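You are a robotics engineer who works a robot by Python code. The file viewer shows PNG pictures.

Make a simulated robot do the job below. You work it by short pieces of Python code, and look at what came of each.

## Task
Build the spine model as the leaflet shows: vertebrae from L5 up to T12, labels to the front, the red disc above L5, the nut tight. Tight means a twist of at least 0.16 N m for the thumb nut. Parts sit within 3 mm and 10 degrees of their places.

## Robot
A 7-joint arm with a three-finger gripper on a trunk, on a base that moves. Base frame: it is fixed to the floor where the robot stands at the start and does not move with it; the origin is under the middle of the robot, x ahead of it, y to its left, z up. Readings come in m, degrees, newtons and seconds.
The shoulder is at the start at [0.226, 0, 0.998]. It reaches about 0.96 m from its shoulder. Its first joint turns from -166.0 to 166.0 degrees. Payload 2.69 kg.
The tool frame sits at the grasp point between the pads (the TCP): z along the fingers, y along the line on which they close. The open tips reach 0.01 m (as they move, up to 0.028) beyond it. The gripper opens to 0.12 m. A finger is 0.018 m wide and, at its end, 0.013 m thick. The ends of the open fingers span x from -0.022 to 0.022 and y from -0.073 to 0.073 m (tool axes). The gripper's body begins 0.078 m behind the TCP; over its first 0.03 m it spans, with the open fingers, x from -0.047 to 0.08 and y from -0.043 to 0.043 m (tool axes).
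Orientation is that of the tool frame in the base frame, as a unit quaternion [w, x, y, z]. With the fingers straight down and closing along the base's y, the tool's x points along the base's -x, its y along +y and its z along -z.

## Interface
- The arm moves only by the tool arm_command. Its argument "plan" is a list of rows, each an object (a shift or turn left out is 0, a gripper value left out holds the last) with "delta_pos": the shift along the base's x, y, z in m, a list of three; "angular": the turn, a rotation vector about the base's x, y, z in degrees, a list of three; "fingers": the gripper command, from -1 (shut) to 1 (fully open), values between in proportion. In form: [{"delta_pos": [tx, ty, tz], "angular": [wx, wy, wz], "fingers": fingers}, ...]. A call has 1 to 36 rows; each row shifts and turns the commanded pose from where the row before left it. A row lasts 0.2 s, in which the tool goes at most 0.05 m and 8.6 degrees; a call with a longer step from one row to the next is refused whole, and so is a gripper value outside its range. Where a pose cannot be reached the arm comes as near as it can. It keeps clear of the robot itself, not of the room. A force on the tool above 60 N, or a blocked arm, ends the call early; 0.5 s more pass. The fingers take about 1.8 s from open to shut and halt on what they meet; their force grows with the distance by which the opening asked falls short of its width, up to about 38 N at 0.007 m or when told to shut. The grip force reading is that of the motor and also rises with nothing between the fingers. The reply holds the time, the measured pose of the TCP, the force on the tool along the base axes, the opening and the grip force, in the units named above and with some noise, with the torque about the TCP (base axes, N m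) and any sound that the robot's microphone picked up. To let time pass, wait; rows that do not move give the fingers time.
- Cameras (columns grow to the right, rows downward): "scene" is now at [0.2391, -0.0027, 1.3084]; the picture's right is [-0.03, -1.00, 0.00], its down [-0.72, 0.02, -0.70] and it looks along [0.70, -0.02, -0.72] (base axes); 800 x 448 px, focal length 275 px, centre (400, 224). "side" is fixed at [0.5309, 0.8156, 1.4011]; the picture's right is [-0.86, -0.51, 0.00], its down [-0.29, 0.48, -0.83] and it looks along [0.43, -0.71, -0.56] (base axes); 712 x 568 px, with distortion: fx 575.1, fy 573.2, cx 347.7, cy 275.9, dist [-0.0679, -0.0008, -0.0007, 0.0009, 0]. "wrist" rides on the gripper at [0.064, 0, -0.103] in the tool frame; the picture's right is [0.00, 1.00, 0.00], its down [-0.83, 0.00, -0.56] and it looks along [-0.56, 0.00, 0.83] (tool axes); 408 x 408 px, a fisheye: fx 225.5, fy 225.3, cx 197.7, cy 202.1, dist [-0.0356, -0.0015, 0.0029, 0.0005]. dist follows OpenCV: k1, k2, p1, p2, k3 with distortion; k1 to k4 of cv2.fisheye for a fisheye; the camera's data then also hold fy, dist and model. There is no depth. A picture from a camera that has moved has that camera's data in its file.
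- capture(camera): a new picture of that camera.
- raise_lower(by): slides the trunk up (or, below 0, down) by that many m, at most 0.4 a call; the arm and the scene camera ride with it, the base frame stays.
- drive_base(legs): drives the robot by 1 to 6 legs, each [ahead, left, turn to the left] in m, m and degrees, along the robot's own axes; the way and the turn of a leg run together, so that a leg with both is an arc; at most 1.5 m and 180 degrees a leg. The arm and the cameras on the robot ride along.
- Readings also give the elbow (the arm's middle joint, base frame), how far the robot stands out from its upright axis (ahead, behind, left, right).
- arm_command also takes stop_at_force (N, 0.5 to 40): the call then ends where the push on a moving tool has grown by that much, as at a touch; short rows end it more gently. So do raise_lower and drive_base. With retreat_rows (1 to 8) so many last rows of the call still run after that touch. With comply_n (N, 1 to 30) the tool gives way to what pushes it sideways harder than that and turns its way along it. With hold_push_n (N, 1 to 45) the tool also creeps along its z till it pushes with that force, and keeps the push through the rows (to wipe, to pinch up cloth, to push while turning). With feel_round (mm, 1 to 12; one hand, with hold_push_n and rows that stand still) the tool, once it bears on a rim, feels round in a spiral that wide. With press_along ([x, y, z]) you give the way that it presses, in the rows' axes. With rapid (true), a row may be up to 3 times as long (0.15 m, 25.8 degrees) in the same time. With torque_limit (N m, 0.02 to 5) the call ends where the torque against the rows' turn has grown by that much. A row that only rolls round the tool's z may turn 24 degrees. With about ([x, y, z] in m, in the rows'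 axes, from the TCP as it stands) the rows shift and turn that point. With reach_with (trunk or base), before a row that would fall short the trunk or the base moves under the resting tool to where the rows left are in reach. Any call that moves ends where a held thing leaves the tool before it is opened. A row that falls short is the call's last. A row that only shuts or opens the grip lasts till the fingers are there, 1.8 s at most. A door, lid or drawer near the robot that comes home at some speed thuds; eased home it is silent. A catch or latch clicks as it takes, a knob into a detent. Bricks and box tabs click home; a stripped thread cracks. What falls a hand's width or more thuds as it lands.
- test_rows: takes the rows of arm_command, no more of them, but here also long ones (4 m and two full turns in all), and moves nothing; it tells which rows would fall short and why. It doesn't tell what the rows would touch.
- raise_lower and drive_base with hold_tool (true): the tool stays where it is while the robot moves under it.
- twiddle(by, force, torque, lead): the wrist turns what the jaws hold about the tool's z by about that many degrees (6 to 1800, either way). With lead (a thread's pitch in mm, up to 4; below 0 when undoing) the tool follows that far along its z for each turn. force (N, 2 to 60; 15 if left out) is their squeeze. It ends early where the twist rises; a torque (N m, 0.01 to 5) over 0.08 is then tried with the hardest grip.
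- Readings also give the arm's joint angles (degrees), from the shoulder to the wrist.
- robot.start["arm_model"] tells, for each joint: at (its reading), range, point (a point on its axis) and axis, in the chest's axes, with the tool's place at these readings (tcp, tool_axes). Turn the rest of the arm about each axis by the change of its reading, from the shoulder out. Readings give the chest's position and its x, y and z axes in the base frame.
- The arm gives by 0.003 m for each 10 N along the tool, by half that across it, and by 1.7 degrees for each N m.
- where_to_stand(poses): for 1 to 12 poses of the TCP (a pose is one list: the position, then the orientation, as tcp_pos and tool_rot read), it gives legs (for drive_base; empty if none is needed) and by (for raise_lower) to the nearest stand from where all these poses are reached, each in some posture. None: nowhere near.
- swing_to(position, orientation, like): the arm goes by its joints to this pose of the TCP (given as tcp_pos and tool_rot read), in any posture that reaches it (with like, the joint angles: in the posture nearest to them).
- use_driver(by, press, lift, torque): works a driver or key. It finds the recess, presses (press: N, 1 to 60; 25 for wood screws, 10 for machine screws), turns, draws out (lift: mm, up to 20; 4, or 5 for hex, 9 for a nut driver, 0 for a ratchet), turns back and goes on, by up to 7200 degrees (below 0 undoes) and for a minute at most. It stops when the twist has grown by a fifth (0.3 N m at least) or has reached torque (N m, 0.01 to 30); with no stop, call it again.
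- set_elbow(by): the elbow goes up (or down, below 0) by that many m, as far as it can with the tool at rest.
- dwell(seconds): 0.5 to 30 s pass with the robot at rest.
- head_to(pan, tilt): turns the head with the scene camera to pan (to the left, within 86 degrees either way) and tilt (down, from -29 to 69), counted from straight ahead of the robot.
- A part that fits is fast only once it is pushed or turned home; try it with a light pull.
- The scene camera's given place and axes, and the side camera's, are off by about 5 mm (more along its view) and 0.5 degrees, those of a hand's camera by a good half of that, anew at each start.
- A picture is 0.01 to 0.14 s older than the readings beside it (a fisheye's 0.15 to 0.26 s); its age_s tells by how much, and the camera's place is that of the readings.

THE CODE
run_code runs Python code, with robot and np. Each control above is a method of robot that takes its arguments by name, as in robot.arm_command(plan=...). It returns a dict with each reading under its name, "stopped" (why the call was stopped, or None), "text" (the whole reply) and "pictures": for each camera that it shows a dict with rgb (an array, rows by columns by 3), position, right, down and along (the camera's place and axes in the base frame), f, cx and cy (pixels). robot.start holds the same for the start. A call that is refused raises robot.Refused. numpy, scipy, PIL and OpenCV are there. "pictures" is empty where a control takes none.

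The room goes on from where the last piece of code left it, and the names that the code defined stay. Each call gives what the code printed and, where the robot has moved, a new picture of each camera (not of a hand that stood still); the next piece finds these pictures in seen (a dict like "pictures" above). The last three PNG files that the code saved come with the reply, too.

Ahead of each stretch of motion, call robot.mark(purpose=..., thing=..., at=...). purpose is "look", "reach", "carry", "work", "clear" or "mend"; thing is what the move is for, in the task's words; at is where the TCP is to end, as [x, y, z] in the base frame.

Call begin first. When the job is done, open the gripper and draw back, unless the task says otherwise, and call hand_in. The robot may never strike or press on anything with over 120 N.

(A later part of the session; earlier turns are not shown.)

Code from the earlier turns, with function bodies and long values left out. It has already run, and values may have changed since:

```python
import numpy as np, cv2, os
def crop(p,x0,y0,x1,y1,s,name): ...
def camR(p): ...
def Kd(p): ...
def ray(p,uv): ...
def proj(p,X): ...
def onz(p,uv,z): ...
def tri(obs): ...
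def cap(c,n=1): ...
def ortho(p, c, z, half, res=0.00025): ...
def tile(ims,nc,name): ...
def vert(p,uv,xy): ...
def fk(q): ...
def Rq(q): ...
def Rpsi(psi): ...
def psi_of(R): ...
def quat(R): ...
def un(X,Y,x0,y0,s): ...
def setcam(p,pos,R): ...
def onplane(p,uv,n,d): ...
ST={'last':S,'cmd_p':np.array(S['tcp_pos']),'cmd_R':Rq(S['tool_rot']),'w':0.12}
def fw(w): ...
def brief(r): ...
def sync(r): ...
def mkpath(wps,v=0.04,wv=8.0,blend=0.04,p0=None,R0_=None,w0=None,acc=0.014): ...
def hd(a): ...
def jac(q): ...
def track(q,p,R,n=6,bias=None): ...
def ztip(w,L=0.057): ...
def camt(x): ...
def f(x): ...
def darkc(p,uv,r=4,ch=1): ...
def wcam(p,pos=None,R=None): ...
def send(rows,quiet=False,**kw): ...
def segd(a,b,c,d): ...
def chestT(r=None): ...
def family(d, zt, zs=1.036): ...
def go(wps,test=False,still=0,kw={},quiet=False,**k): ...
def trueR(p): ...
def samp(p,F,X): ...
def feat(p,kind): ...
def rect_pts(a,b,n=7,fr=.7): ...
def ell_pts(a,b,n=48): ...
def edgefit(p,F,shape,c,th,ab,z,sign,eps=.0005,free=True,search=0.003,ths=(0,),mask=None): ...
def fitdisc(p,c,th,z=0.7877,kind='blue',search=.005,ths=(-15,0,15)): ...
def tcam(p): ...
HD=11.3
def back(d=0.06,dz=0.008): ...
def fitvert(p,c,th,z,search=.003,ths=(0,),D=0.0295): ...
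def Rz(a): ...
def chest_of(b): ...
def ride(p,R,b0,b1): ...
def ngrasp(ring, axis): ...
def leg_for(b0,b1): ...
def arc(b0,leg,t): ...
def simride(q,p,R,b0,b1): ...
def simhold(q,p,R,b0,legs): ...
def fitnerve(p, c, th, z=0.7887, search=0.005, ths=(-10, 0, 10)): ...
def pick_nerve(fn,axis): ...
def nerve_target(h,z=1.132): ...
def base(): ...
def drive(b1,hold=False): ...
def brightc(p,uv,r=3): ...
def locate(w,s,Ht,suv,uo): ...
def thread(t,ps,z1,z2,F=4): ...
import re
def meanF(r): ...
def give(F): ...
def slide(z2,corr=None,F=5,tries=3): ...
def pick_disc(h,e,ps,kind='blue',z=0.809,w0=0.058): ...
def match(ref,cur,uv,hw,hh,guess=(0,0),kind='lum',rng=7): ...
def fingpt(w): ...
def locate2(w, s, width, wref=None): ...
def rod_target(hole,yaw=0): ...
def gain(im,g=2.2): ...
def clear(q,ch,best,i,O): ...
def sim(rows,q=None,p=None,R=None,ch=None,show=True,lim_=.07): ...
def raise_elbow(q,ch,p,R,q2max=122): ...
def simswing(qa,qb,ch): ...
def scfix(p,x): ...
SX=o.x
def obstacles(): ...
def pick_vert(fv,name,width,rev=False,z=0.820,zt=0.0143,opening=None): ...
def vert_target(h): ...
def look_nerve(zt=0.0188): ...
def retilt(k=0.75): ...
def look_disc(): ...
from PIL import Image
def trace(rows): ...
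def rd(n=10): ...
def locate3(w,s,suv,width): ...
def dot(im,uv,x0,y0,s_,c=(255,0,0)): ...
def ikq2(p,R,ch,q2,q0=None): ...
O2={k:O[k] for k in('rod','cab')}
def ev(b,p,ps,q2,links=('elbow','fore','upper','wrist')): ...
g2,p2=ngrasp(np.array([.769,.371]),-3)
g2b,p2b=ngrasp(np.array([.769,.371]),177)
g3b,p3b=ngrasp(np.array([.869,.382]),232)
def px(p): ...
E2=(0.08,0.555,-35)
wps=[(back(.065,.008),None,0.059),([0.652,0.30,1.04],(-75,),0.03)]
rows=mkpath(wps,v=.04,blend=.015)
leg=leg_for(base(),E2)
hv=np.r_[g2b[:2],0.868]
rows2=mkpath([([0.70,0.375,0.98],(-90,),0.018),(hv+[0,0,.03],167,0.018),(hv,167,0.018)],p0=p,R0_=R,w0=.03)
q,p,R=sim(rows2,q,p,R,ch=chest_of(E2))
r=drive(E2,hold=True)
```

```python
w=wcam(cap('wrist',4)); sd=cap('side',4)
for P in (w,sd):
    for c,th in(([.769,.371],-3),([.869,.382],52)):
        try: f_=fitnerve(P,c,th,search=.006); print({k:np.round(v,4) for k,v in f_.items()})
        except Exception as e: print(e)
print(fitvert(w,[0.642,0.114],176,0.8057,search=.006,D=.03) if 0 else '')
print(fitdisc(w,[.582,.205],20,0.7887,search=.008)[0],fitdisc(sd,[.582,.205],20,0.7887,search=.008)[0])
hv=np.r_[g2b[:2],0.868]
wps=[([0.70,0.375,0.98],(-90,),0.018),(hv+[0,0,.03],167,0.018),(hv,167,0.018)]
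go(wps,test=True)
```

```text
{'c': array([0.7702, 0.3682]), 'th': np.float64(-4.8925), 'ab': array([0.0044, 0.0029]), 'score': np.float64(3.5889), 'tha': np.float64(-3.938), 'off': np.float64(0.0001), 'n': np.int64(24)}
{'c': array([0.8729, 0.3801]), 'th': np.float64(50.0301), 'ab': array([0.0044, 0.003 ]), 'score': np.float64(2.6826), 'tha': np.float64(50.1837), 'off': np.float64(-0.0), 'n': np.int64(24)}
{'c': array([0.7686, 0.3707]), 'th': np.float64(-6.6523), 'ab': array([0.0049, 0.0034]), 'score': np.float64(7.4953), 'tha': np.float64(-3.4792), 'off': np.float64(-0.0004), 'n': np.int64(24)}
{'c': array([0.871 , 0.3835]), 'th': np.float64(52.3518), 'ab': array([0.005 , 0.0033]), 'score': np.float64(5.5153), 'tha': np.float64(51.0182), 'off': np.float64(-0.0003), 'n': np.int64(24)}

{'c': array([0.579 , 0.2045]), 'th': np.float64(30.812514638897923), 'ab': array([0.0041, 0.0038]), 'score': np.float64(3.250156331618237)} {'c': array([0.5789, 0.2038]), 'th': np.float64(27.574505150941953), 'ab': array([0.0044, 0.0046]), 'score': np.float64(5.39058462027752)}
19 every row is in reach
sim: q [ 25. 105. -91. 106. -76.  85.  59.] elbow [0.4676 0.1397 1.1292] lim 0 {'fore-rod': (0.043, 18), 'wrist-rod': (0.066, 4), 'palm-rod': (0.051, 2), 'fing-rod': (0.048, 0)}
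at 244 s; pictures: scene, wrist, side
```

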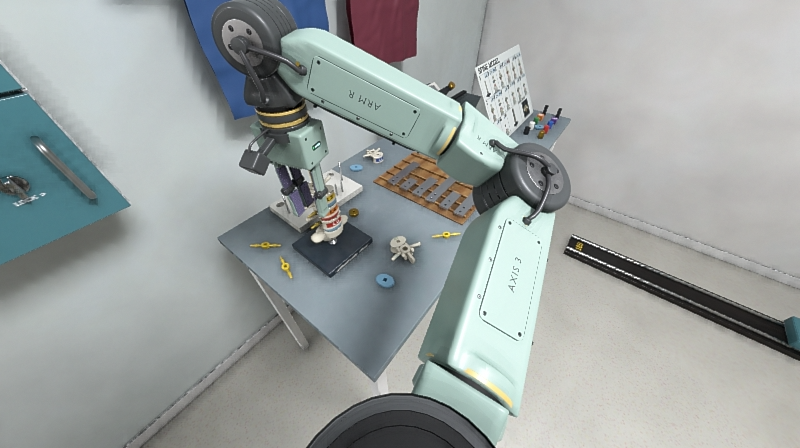

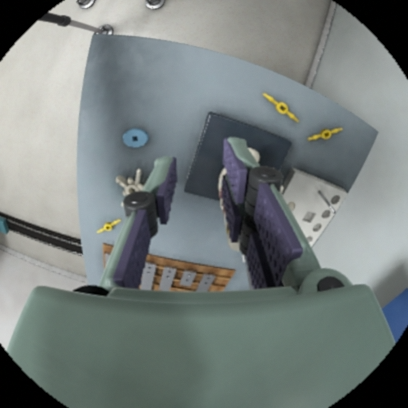

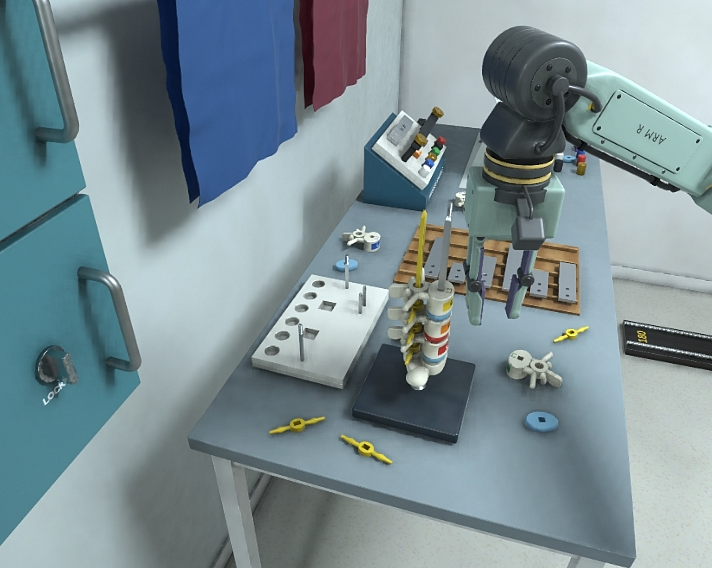

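```python
sc=cap('scene',3); S=scfix(sc,SX)
q=np.array(ST['last']['joint angles']); c,Rc=chestT(); pts=fk(q)[2]@Rc.T+c; print(pts)
im=cv2.resize(sd['rgb'][0:260,452:712],None,fx=4,fy=4,interpolation=cv2.INTER_CUBIC)
ax=(pts[5]-pts[4]); ax/=np.linalg.norm(ax); e1=np.cross([0,0,1],ax); e1/=np.linalg.norm(e1); e2=np.cross(ax,e1)
for t_ in(.3,.55,.8):
    for a_ in np.radians(np.arange(0,360,15)): dot(im,proj(sd,pts[4]+t_*(pts[5]-pts[4])+.042*(np.cos(a_)*e1+np.sin(a_)*e2)),452,0,4)
Image.fromarray(im).save('a.png')
im=cv2.resize(sc['rgb'][0:240,200:580],None,fx=4,fy=4,interpolation=cv2.INTER_CUBIC)
for t_ in(.3,.55,.8):
    for a_ in np.radians(np.arange(0,360,15)): dot(im,proj(S,pts[4]+t_*(pts[5]-pts[4])+.042*(np.cos(a_)*e1+np.sin(a_)*e2)),200,0,4)
Image.fromarray(im).save('b.png')
```

```text
[[0.2605 0.4222 1.1388]
 [0.2605 0.4221 1.0388]
 [0.2944 0.3208 1.0547]
 [0.4017 0.0967 1.1093]
 [0.4957 0.1428 1.169 ]
 [0.6532 0.2986 1.273 ]
 [0.6532 0.2982 1.203 ]]
at 244 s; pictures: a.png, b.png
```

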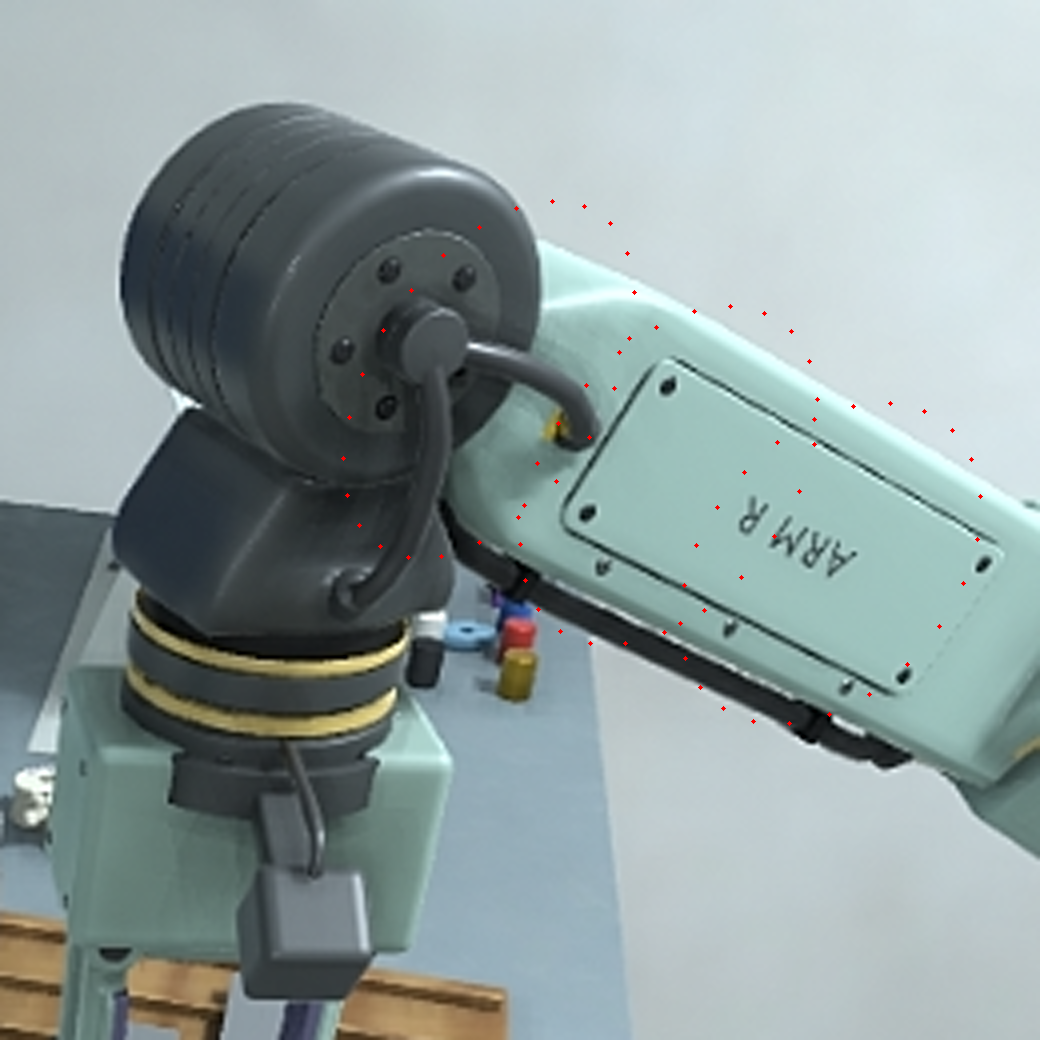

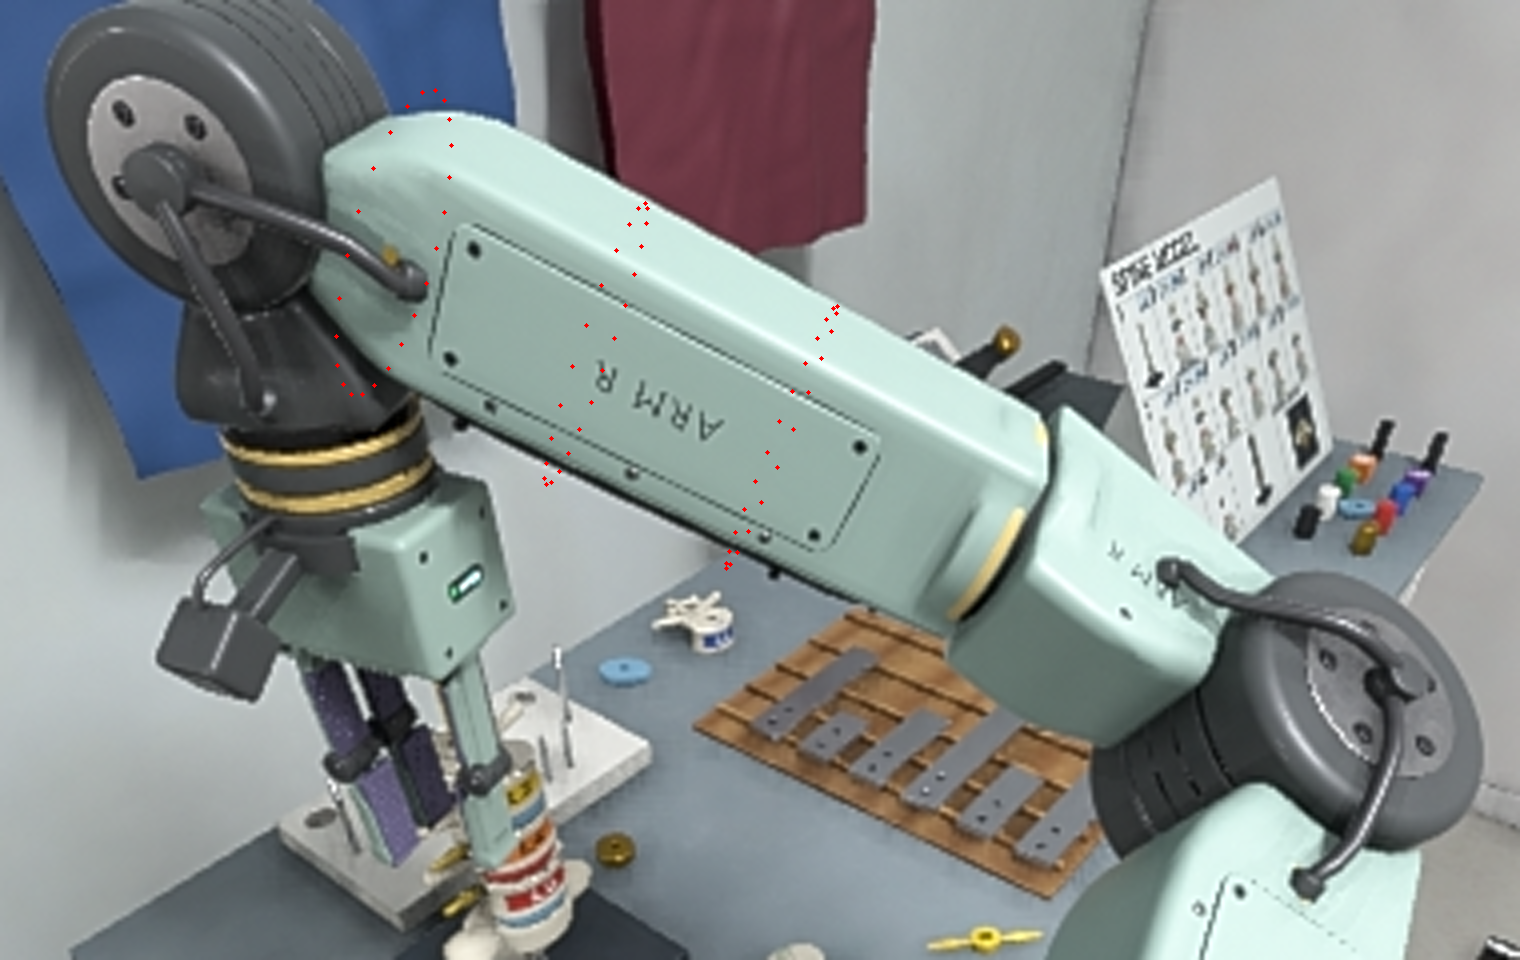

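```python
g,ps=ngrasp(np.array([.7698,.369]),176.3); hv=np.r_[g[:2],0.866]
robot.mark(purpose='reach',thing='nerve',at=[float(x) for x in g])
r=go([([0.70,0.375,0.98],(-90,),0.018),(hv+[0,0,.03],ps,0.018),(hv,ps,0.018)],still=1)
w=wcam(cap('wrist',4)); fn=fitnerve(w,[.7698,.369],-3.7); print(fn)
Image.fromarray(ortho(w,fn['c'],0.7887,.05,res=.000125)).save('a.png')
best={}; clear(np.array(r['joint angles']),chestT(),best,0,O2); print({k:v for k,v in best.items() if v[0]<.1})
```

```text
t 247.9 tcp [0.7437, 0.3726, 0.8651] psi 166.56 tilt [-0.42  0.4 ] F [0.0, 0.5, 0.0] M [0.01, 0.03, 0.02] w 0.0189 gf 0.0 stopped None
   q [24.7, 106.7, -93.7, 105.7, -74.3, 82.2, 58.1] elbow [0.4664, 0.1426, 1.141] base [0.0746, 0.5505, -34.6] chestz 1.0388
    ["joints allow a turn about the tool's z of: [120.0, -230.0]"]
   cmd [0.7436 0.3713 0.866 ] 166.30 read-cmd [ 0.1  1.3 -0.9]
{'c': array([0.7691, 0.3699]), 'th': np.float64(-5.095626483918451), 'ab': array([0.0047, 0.0032]), 'score': np.float64(6.071338197602573), 'tha': np.float64(-3.4870411670384858), 'off': np.float64(0.0002947245631758794), 'n': 24}
{('fore', 'rod'): (0.042, 0), ('wrist', 'rod'): (0.074, 0), ('palm', 'rod'): (0.071, 0), ('fing', 'rod'): (0.075, 0), ('cam', 'rod'): (0.092, 0)}
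at 248 s; pictures: scene, wrist, side, a.png
```

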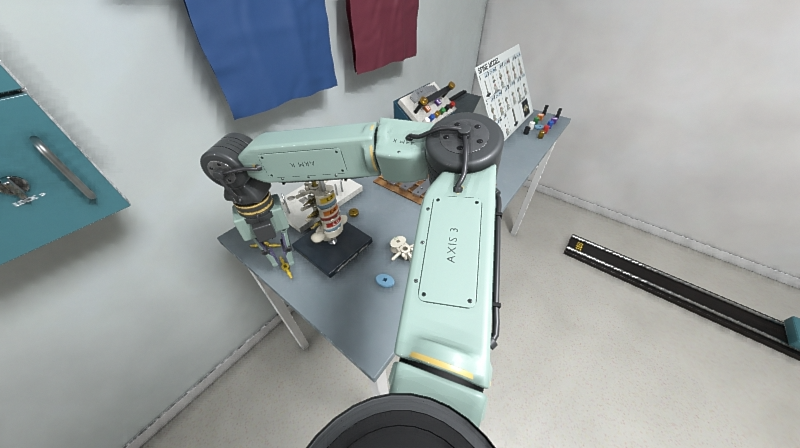

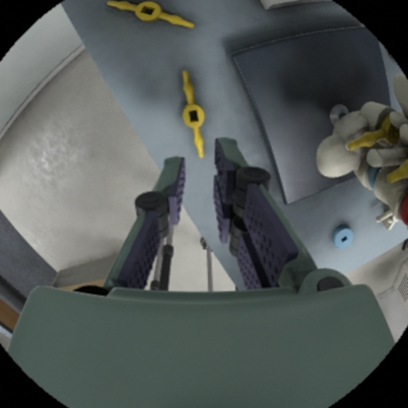

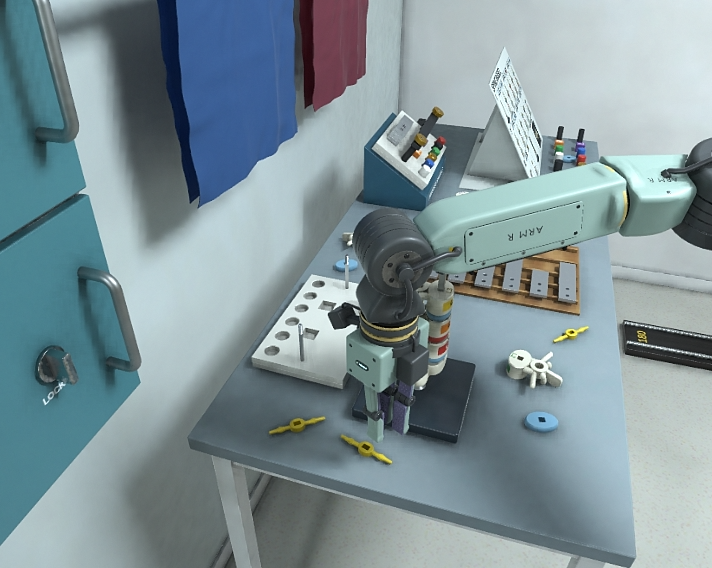

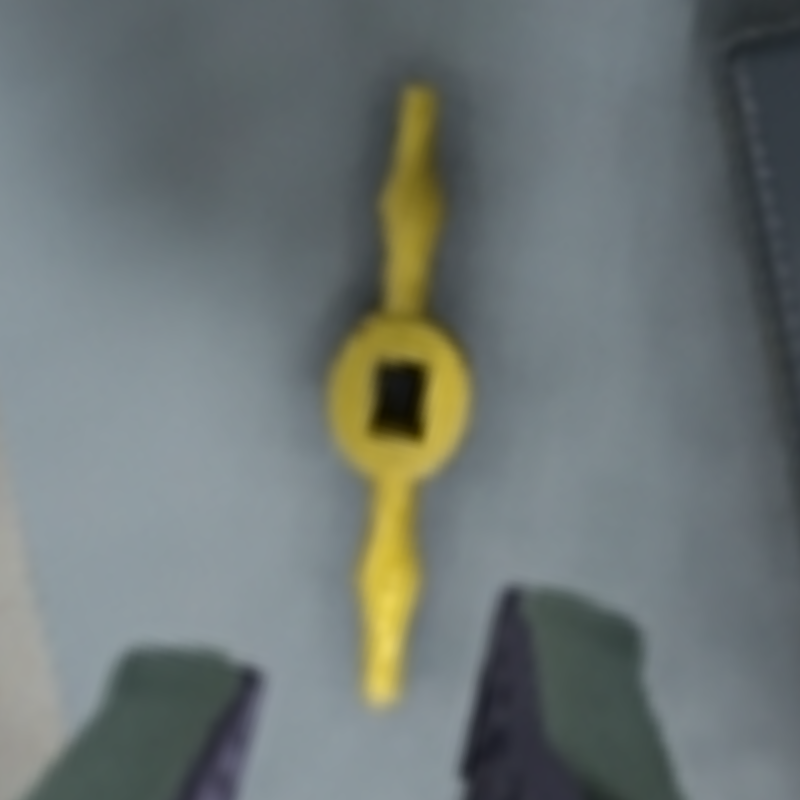

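```python
def pick_nerve(fn,axis):
    g,ps=ngrasp(fn['c'],axis)
    robot.mark(purpose='reach',thing='nerve',at=[float(x) for x in g])
    go([(g+[0,0,.025],ps,0.018),(g+[0,0,.004],ps,0.018)],v=0.022,blend=.015,acc=.008,quiet=True)
    z0=ST['cmd_p'][2]
    r=send([{'delta_pos':[0,0,-0.001]} for i in range(10)],stop_at_force=3.5)
    assert r['stopped']
    row=int(re.search(r'row (\d+)',r['stopped']).group(1)); ST['cmd_p'][2]=0.5*ST['cmd_p'][2]+0.5*(z0-0.001*(row-1.2))
    print('touch z',ST['cmd_p'][2],'row',row,r['stopped'])
    r=send([{'delta_pos':[0,0,-0.0008],'fingers':fw(0.012)},{'fingers':fw(0.0055)},{'delta_pos':[0,0,0]},{'delta_pos':[0,0,0]}])
    w=cap('wrist',3); h=fitnerve(tcam(w),[.026,-.004],-10,z=0.0188,search=.003,ths=(0,)); print(h)
    crop(w,140,60,260,220,5,'a.png'); return h
h=pick_nerve(fn,fn['tha']+180)
```

```text
t 250.9 tcp [0.7439, 0.3737, 0.8087] psi 167.14 tilt [-0.3   0.38] F [0.5, -0.1, 0.1] M [0.01, -0.03, 0.03] w 0.0189 gf 0.0 stopped stopped in row 6: the force on the tool changed by as much as was asked; the commanded pose now lies on the row's line, as far along as the tool got
   q [23.6, 103.0, -99.0, 106.6, -79.5, 78.0, 59.1] elbow [0.4774, 0.1415, 1.1123] base [0.0746, 0.5505, -34.6] chestz 1.0387
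    ["joints allow a turn about the tool's z of: [120.0, -230.0]", "stopped in row 6: the force on the tool changed by as much as was asked; the commanded pose now lies on the row's line, as far along as the tool got"]
   cmd [0.7428 0.3721 0.8096] 166.51 read-cmd [ 1.1  1.6 -0.9]
touch z 0.8079 row 6 stopped in row 6: the force on the tool changed by as much as was asked; the commanded pose now lies on the row's line, as far along as the tool got
t 252.2 tcp [0.7429, 0.3731, 0.8105] psi 167.14 tilt [-0.3   0.38] F [0.0, -0.8, 0.4] M [0.0, -0.02, 0.0] w 0.0085 gf 25.4 stopped None
   q [23.7, 103.0, -98.9, 106.6, -79.4, 78.0, 59.0] elbow [0.4768, 0.1423, 1.115] base [0.0746, 0.5505, -34.6] chestz 1.0388
    ['mean force: [-0.39, 0.23, -0.72]', "joints allow a turn about the tool's z of: [120.0, -230.0]"]
   cmd [0.7428 0.3721 0.8071] 166.51 read-cmd [0.1 1.  3.4]
{'c': array([ 0.0265, -0.0041]), 'th': np.float64(-8.651233829817741), 'ab': array([0.0048, 0.0032]), 'score': np.float64(5.4472437428480776), 'tha': np.float64(-9.255546153402628), 'off': np.float64(-0.0006145099351225608), 'n': 14}
at 252 s; pictures: scene, wrist, side, a.png
```

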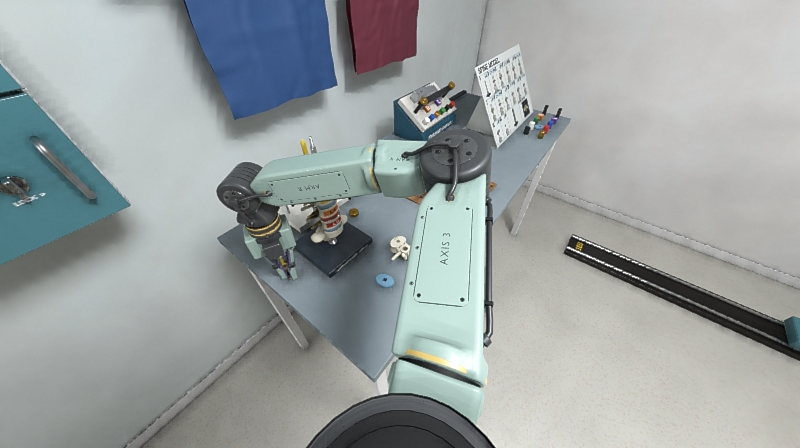

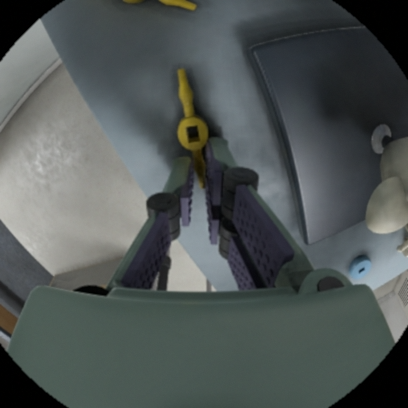

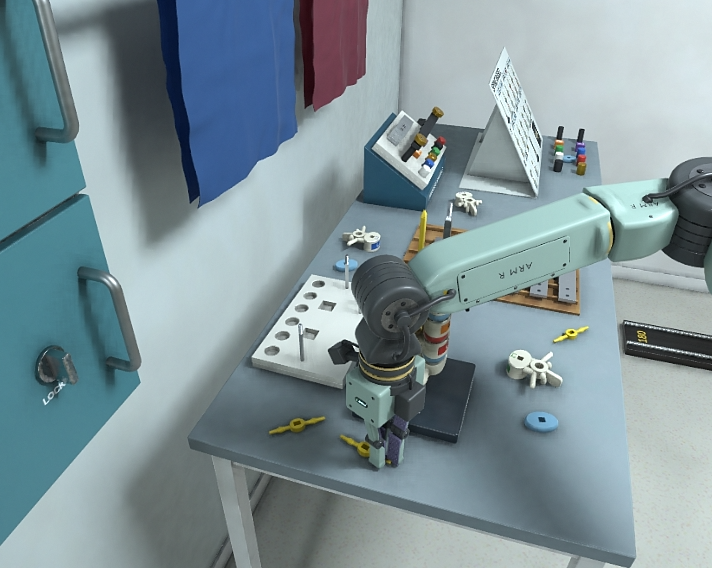

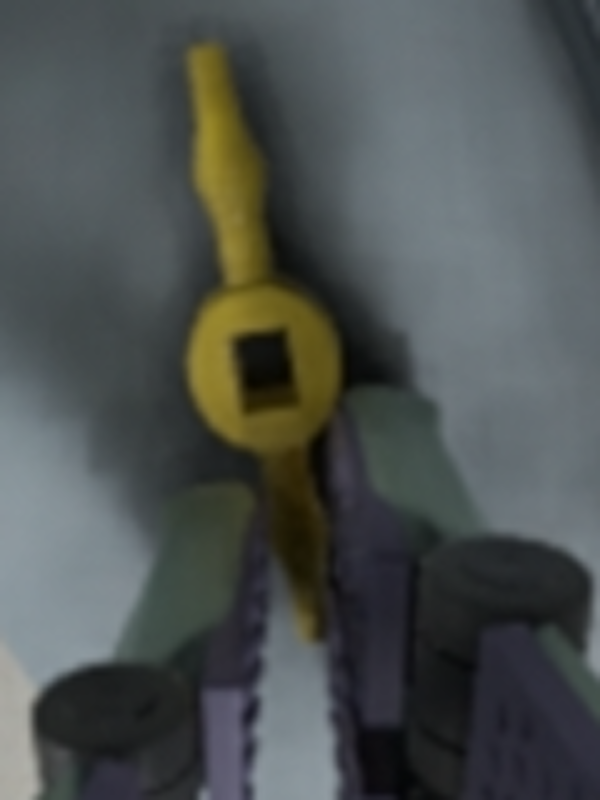

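```python
t,ps=nerve_target(h); print(t,ps); p=ST['cmd_p'].copy()
wps=[(p+[0,0,.06],None,None),([0.76,0.36,1.10],ps-40,None),([0.772,0.30,1.14],ps-10,None),(t,ps,None)]
rows=mkpath(wps,blend=.04); sim(rows)
robot.mark(purpose='carry',thing='nerve',at=[float(t[0]),float(t[1]),1.029])
r=go(wps,blend=.04,still=2)
w,s,h,d=look_nerve()
```

```text
[0.771  0.2185 1.132 ] -87.95554615340264
sim: q [ 25. 116. -72.  67. -71. 115. -76.] elbow [0.4524 0.1641 1.205 ] lim 0 {'fore-rod': (0.041, 0), 'palm-rod': (0.065, 6), 'fing-rod': (-0.008, 15)}
t 256.2 tcp [0.7708, 0.2195, 1.1342] psi -87.57 tilt [-0.32 -0.33] F [0.9, 0.9, 0.4] M [0.0, 0.03, 0.04] w 0.0085 gf 26.0 stopped None
   q [24.3, 116.2, -72.7, 66.2, -71.3, 115.4, -76.9] elbow [0.4553, 0.1667, 1.2079] base [0.0746, 0.5505, -34.6] chestz 1.0388
    ['mean force: [0.5, -0.05, -0.07]', "joints allow a turn about the tool's z of: [250.0, -90.0]"]
   cmd [0.771  0.2185 1.132 ] -87.96 read-cmd [-0.2  1.   2.2]
{'c': array([ 0.0265, -0.0043]), 'th': np.float64(-8.44397280069472), 'ab': array([0.0048, 0.0034]), 'score': np.float64(4.615317942082943), 'tha': np.float64(-9.724085031988515), 'off': np.float64(-0.00031378847931082146), 'n': 22}
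stud pred [147.435  136.3275] obs [147.5731 131.8687] [146.9852 136.1775] 0.75 ring side pred [426.2082 187.9388] obs [425.6733 188.2452]
offset mm [-0.0623 -3.0963 -1.1255] res [-0.6186  0.4288  1.3097 -0.3924]
at 256 s; pictures: scene, wrist, side, a.png, b.png
```

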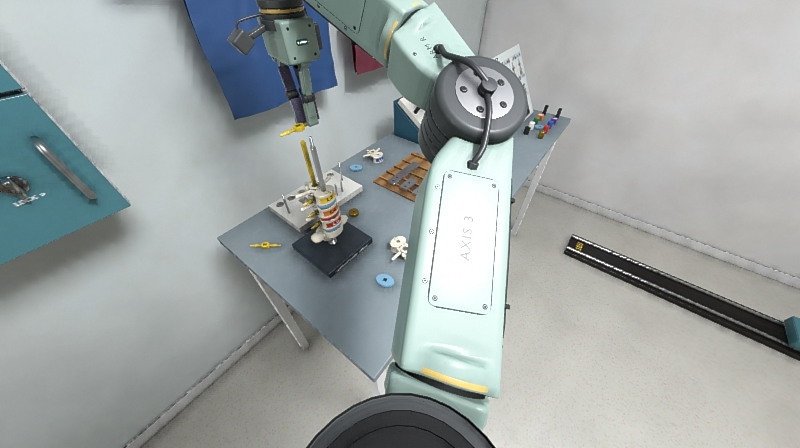

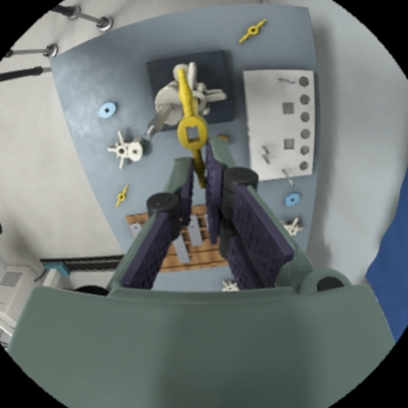

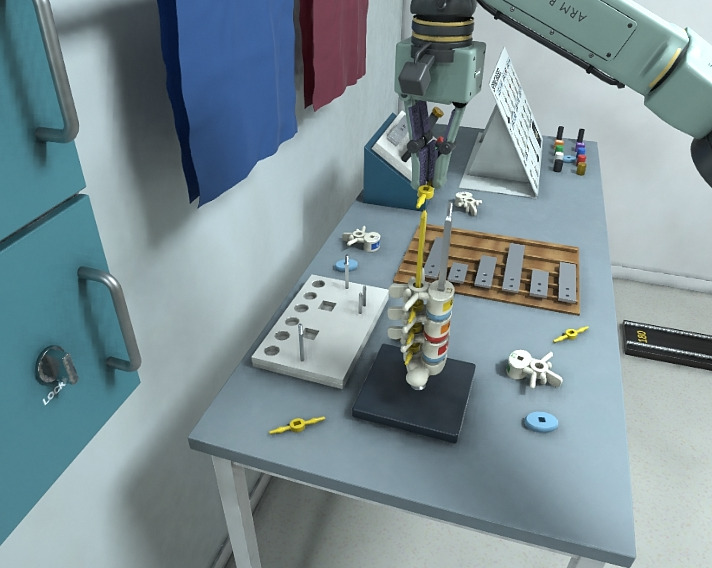

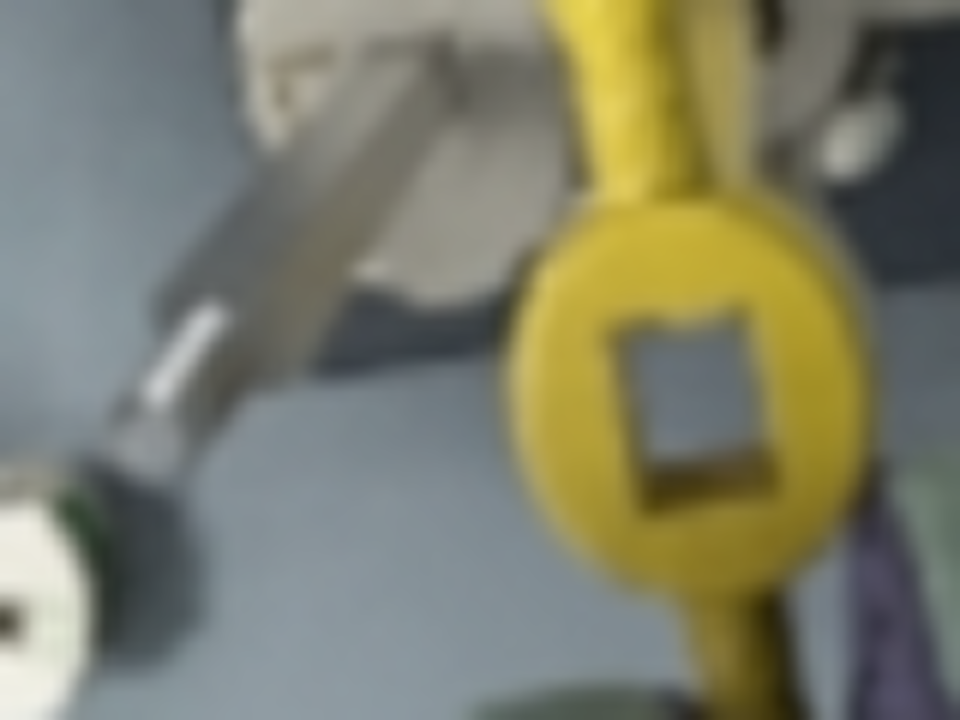

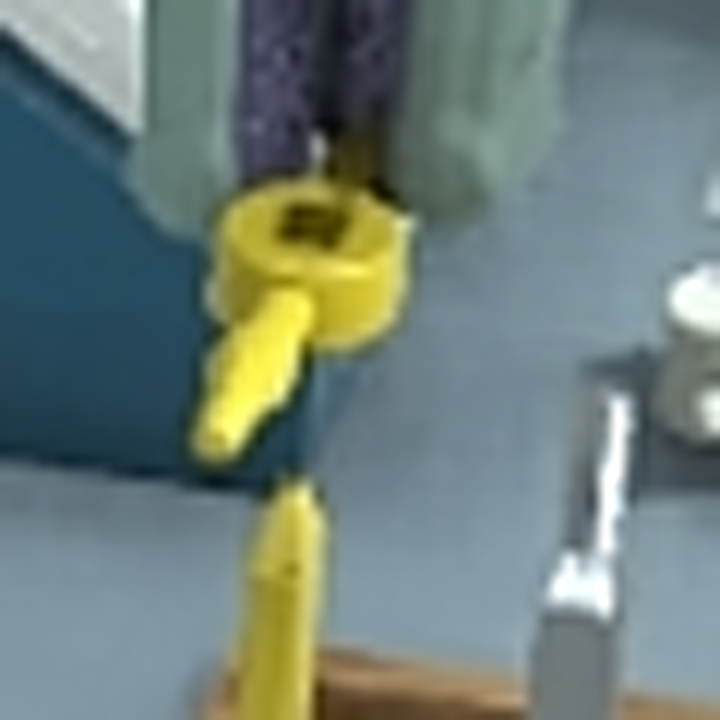

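```python
d=locate(w,s,np.r_[h['c'],0.0188],np.array([146.9,136.3]),np.array([425.67+.3,188.25]))
print(nerve_target(h), ST['cmd_p']+d)
```

```text
offset mm [ 0.2609 -0.1668 -0.5039] res [-0.0286  0.0208  0.0607 -0.02  ]
(array([0.771 , 0.2185, 1.132 ]), np.float64(-88.42408503198851)) [0.7713 0.2184 1.1315]
at 256 s; pictures: none, as the robot has not moved
```

```python
ST['cmd_p']=ST['cmd_p']+d; t,ps=nerve_target(h)
robot.mark(purpose='carry',thing='nerve',at=[float(t[0]),float(t[1]),1.029])
r=thread(t,ps+.2,1.126,1.029,F=3.5)
crop(cap('side',2),380,150,500,330,5,'a.png')
```

```text
t 260.9 tcp [0.771, 0.2205, 1.0316] psi -87.57 tilt [-0.31 -0.49] F [-0.6, -0.4, 0.3] M [0.02, -0.04, 0.04] w 0.0085 gf 25.5 stopped None
   q [29.4, 107.8, -75.9, 80.5, -74.5, 106.6, -71.5] elbow [0.4401, 0.13, 1.1577] base [0.0746, 0.5505, -34.6] chestz 1.0388
    ['mean force: [0.13, -0.02, -0.31]', "joints allow a turn about the tool's z of: [250.0, -100.0]"]
   cmd [0.771  0.2185 1.029 ] -88.22 read-cmd [0.  2.  2.6]
at 261 s; pictures: scene, wrist, side, a.png
```

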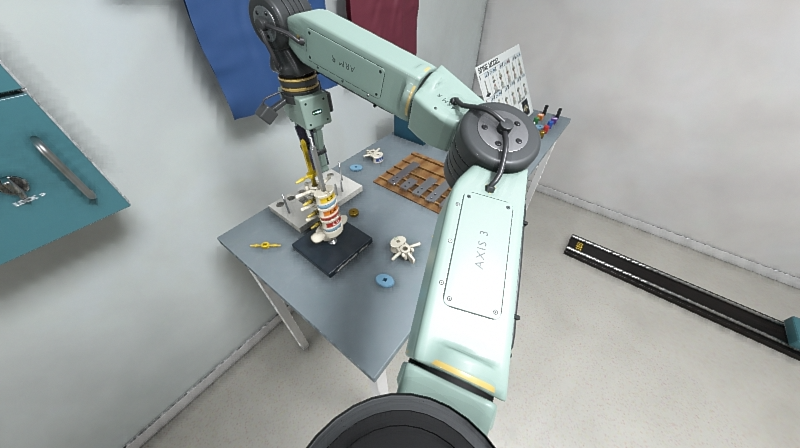

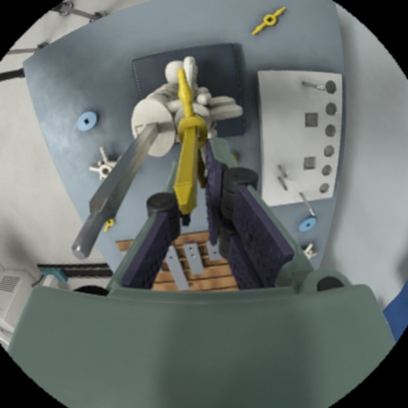

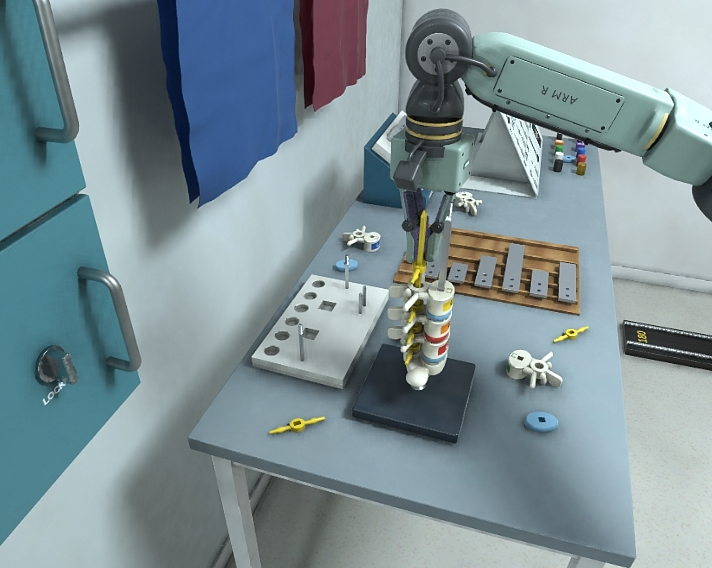

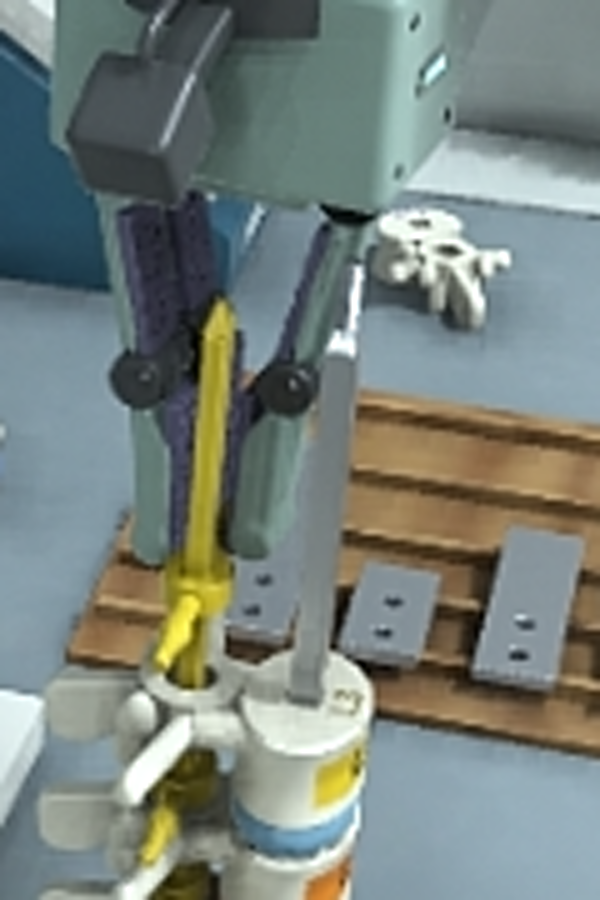

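```python
p=ST['cmd_p'].copy()
rel=[{'fingers':fw(0.013)},{'fingers':fw(0.017)},{'delta_pos':[0,0,0]}]
wps=[(p+[.002,-.06,.008],None,0.017),([0.66,0.15,1.04],-75,0.04),([0.579,0.204,0.93],-61,0.058),([0.579,0.204,0.868],-61,0.058)]
rows=mkpath(wps,w0=.017,blend=.04); 
q=np.array(ST['last']['joint angles']); pp=p.copy(); RR=ST['cmd_R'].copy()
for i,x in enumerate(rows):
    q,pp,RR=sim([x],q,pp,RR,show=False); best={}; clear(q,chestT(),best,i,O2); print(i,np.round(pp,3),np.round(q),{k[0]:v[0] for k,v in best.items() if v[0]<.04})
```

```text
0 [0.771 0.205 1.031] [ 30. 107. -76.  79. -75. 107. -73.] {'wrist': 0.025, 'palm': 0.0, 'fing': -0.013, 'cam': 0.033}
1 [0.771 0.177 1.035] [ 31. 107. -76.  76. -76. 107. -77.] {'palm': 0.021, 'fing': 0.015, 'cam': 0.03}
2 [0.74  0.156 1.038] [ 37. 107. -74.  80. -75. 108. -82.] {'palm': 0.034, 'fing': 0.03, 'cam': 0.025}
3 [0.701 0.153 1.039] [ 43. 106. -71.  88. -73. 108. -85.] {}
4 [0.662 0.155 1.031] [ 49. 105. -69.  96. -72. 109. -87.] {}
5 [0.635 0.167 1.006] [ 53. 102. -69. 105. -73. 107. -88.] {}
6 [0.613 0.181 0.976] [ 56.  99. -69. 112. -74. 105. -88.] {}
7 [0.592 0.195 0.946] [ 59.  96. -71. 119. -75. 104. -89.] {}
8 [0.58  0.204 0.91 ] [ 61.  93. -74. 124. -79. 102. -89.] {}
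9 [0.579 0.204 0.882] [ 62.  91. -77. 125. -82. 100. -90.] {}
10 [0.579 0.204 0.868] [ 62.  90. -79. 126. -84.  99. -90.] {}
at 261 s; pictures: none, as the robot has not moved
```

```python
robot.mark(purpose='clear',thing='nerve',at=[float(x) for x in p+[.002,-.06,.008]])
r=send(rel)
crop(cap('side',2),380,230,480,370,6,'b.png')
robot.mark(purpose='reach',thing='blue disc',at=[0.579,0.204,0.809])
r=go(wps,blend=.04,still=1)
w=wcam(cap('wrist',4)); hD,eD=fitdisc(w,[.579,.204],29,0.7887); print(hD,eD)
Image.fromarray(ortho(w,hD['c'],0.7887,.04,res=.0001)).save('a.png'); crop(cap('side',3),380,230,480,370,6,'c.png')
```

```text
t 262.1 tcp [0.771, 0.2205, 1.0316] psi -87.57 tilt [-0.31 -0.49] F [0.1, 0.6, -0.1] M [0.0, 0.02, 0.01] w 0.0176 gf 0.1 stopped None
   q [29.4, 107.8, -75.9, 80.5, -74.5, 106.6, -71.5] elbow [0.4401, 0.13, 1.1577] base [0.0746, 0.5505, -34.6] chestz 1.0388
    ['mean force: [0.03, -0.02, 0.06]', "joints allow a turn about the tool's z of: [250.0, -100.0]"]
   cmd [0.771  0.2185 1.029 ] -88.22 read-cmd [0.  2.  2.6]
t 264.9 tcp [0.5789, 0.2048, 0.8707] psi -60.67 tilt [-0.12 -0.2 ] F [0.1, 0.3, 0.1] M [-0.02, 0.0, 0.01] w 0.0573 gf 0.1 stopped None
   q [63.0, 98.1, -83.0, 125.8, -79.5, 91.3, -90.6] elbow [0.2477, 0.0632, 1.0946] base [0.0746, 0.5505, -34.6] chestz 1.0388
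    ["joints allow a turn about the tool's z of: [270.0, -80.0]"]
   cmd [0.579 0.204 0.868] -61.00 read-cmd [-0.1  0.8  2.7]
{'c': array([0.5796, 0.2046]), 'th': np.float64(26.86130492627017), 'ab': array([0.0041, 0.0042]), 'score': np.float64(6.023803054189538)} {'c': array([0.5795, 0.2046]), 'th': np.float64(26.79499137051078), 'ab': array([0.0225, 0.0165]), 'score': np.float64(3.6970274833811594)}
at 265 s; pictures: scene, wrist, side, b.png, a.png, c.png
```

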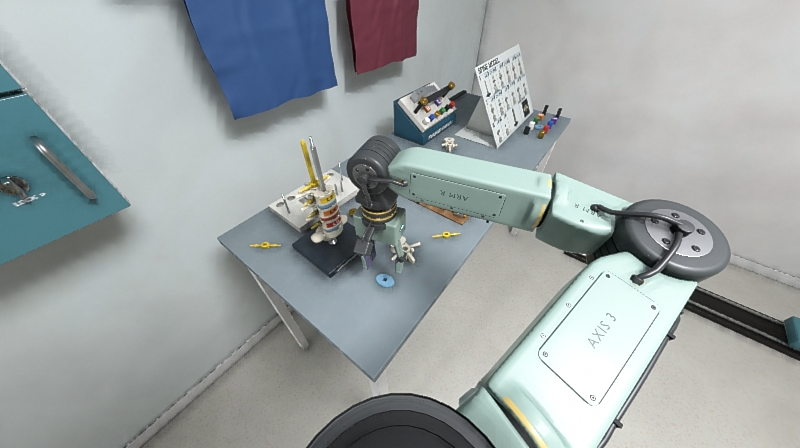

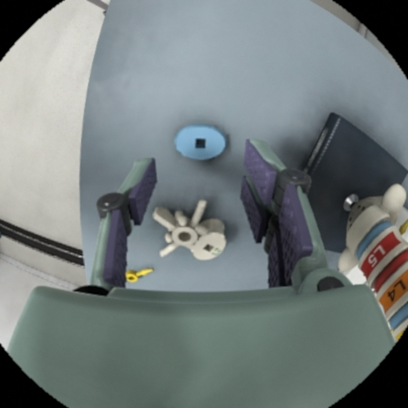

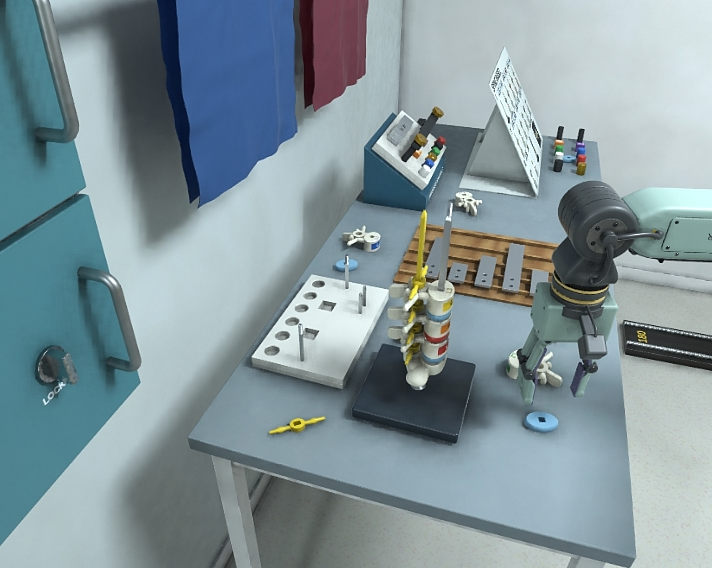

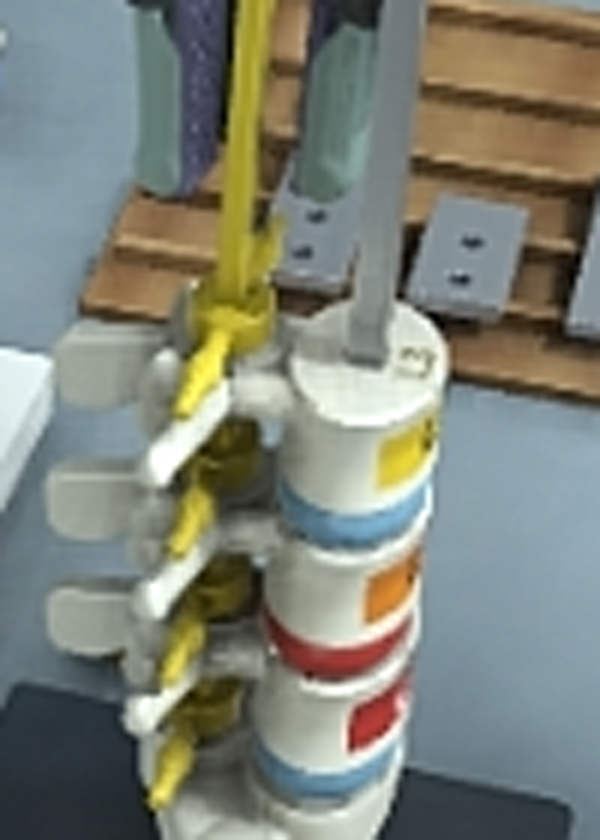

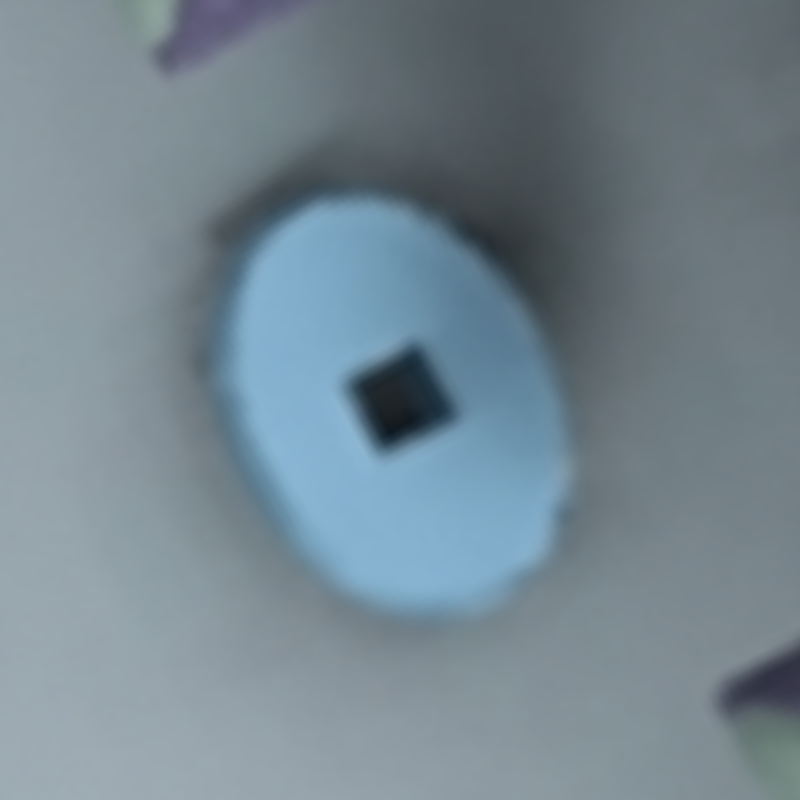

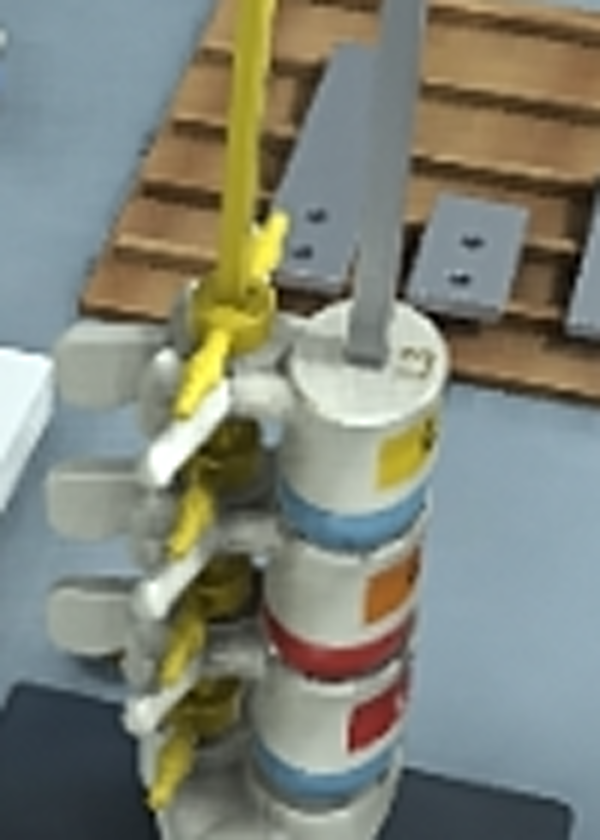

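```python
hh=pick_disc(hD,eD,-63.2,'blue',z=0.8087)
w=cap('wrist',3); print(fitdisc(tcam(w),[0,0],90,z=0.0212,search=.003,ths=(0,))[1])
```

```text
t 267.3 tcp [0.5797, 0.2068, 0.8116] psi -62.77 tilt [-0.14 -0.45] F [-0.7, -0.2, 0.5] M [0.03, 0.01, 0.0] w 0.0461 gf 18.1 stopped None
   q [62.6, 94.5, -90.9, 126.9, -87.3, 86.9, -87.6] elbow [0.2495, 0.0622, 1.0625] base [0.0746, 0.5505, -34.6] chestz 1.0388
    ['mean force: [-0.02, -0.17, 0.0]', "joints allow a turn about the tool's z of: [260.0, -80.0]"]
   cmd [0.5796 0.2046 0.8087] -63.20 read-cmd [0.1 2.2 2.9]
{'c': array([-0.0001,  0.0003]), 'th': np.float64(90.31989533361451), 'ab': array([0.0042, 0.0044]), 'score': np.float64(5.415149961638029)}
{'c': array([ 0.003 , -0.0001]), 'th': np.float64(93.61529961640922), 'ab': array([0.0209, 0.0162]), 'score': np.float64(3.093263226434832)}
at 267 s; pictures: scene, wrist, side, a.png
```

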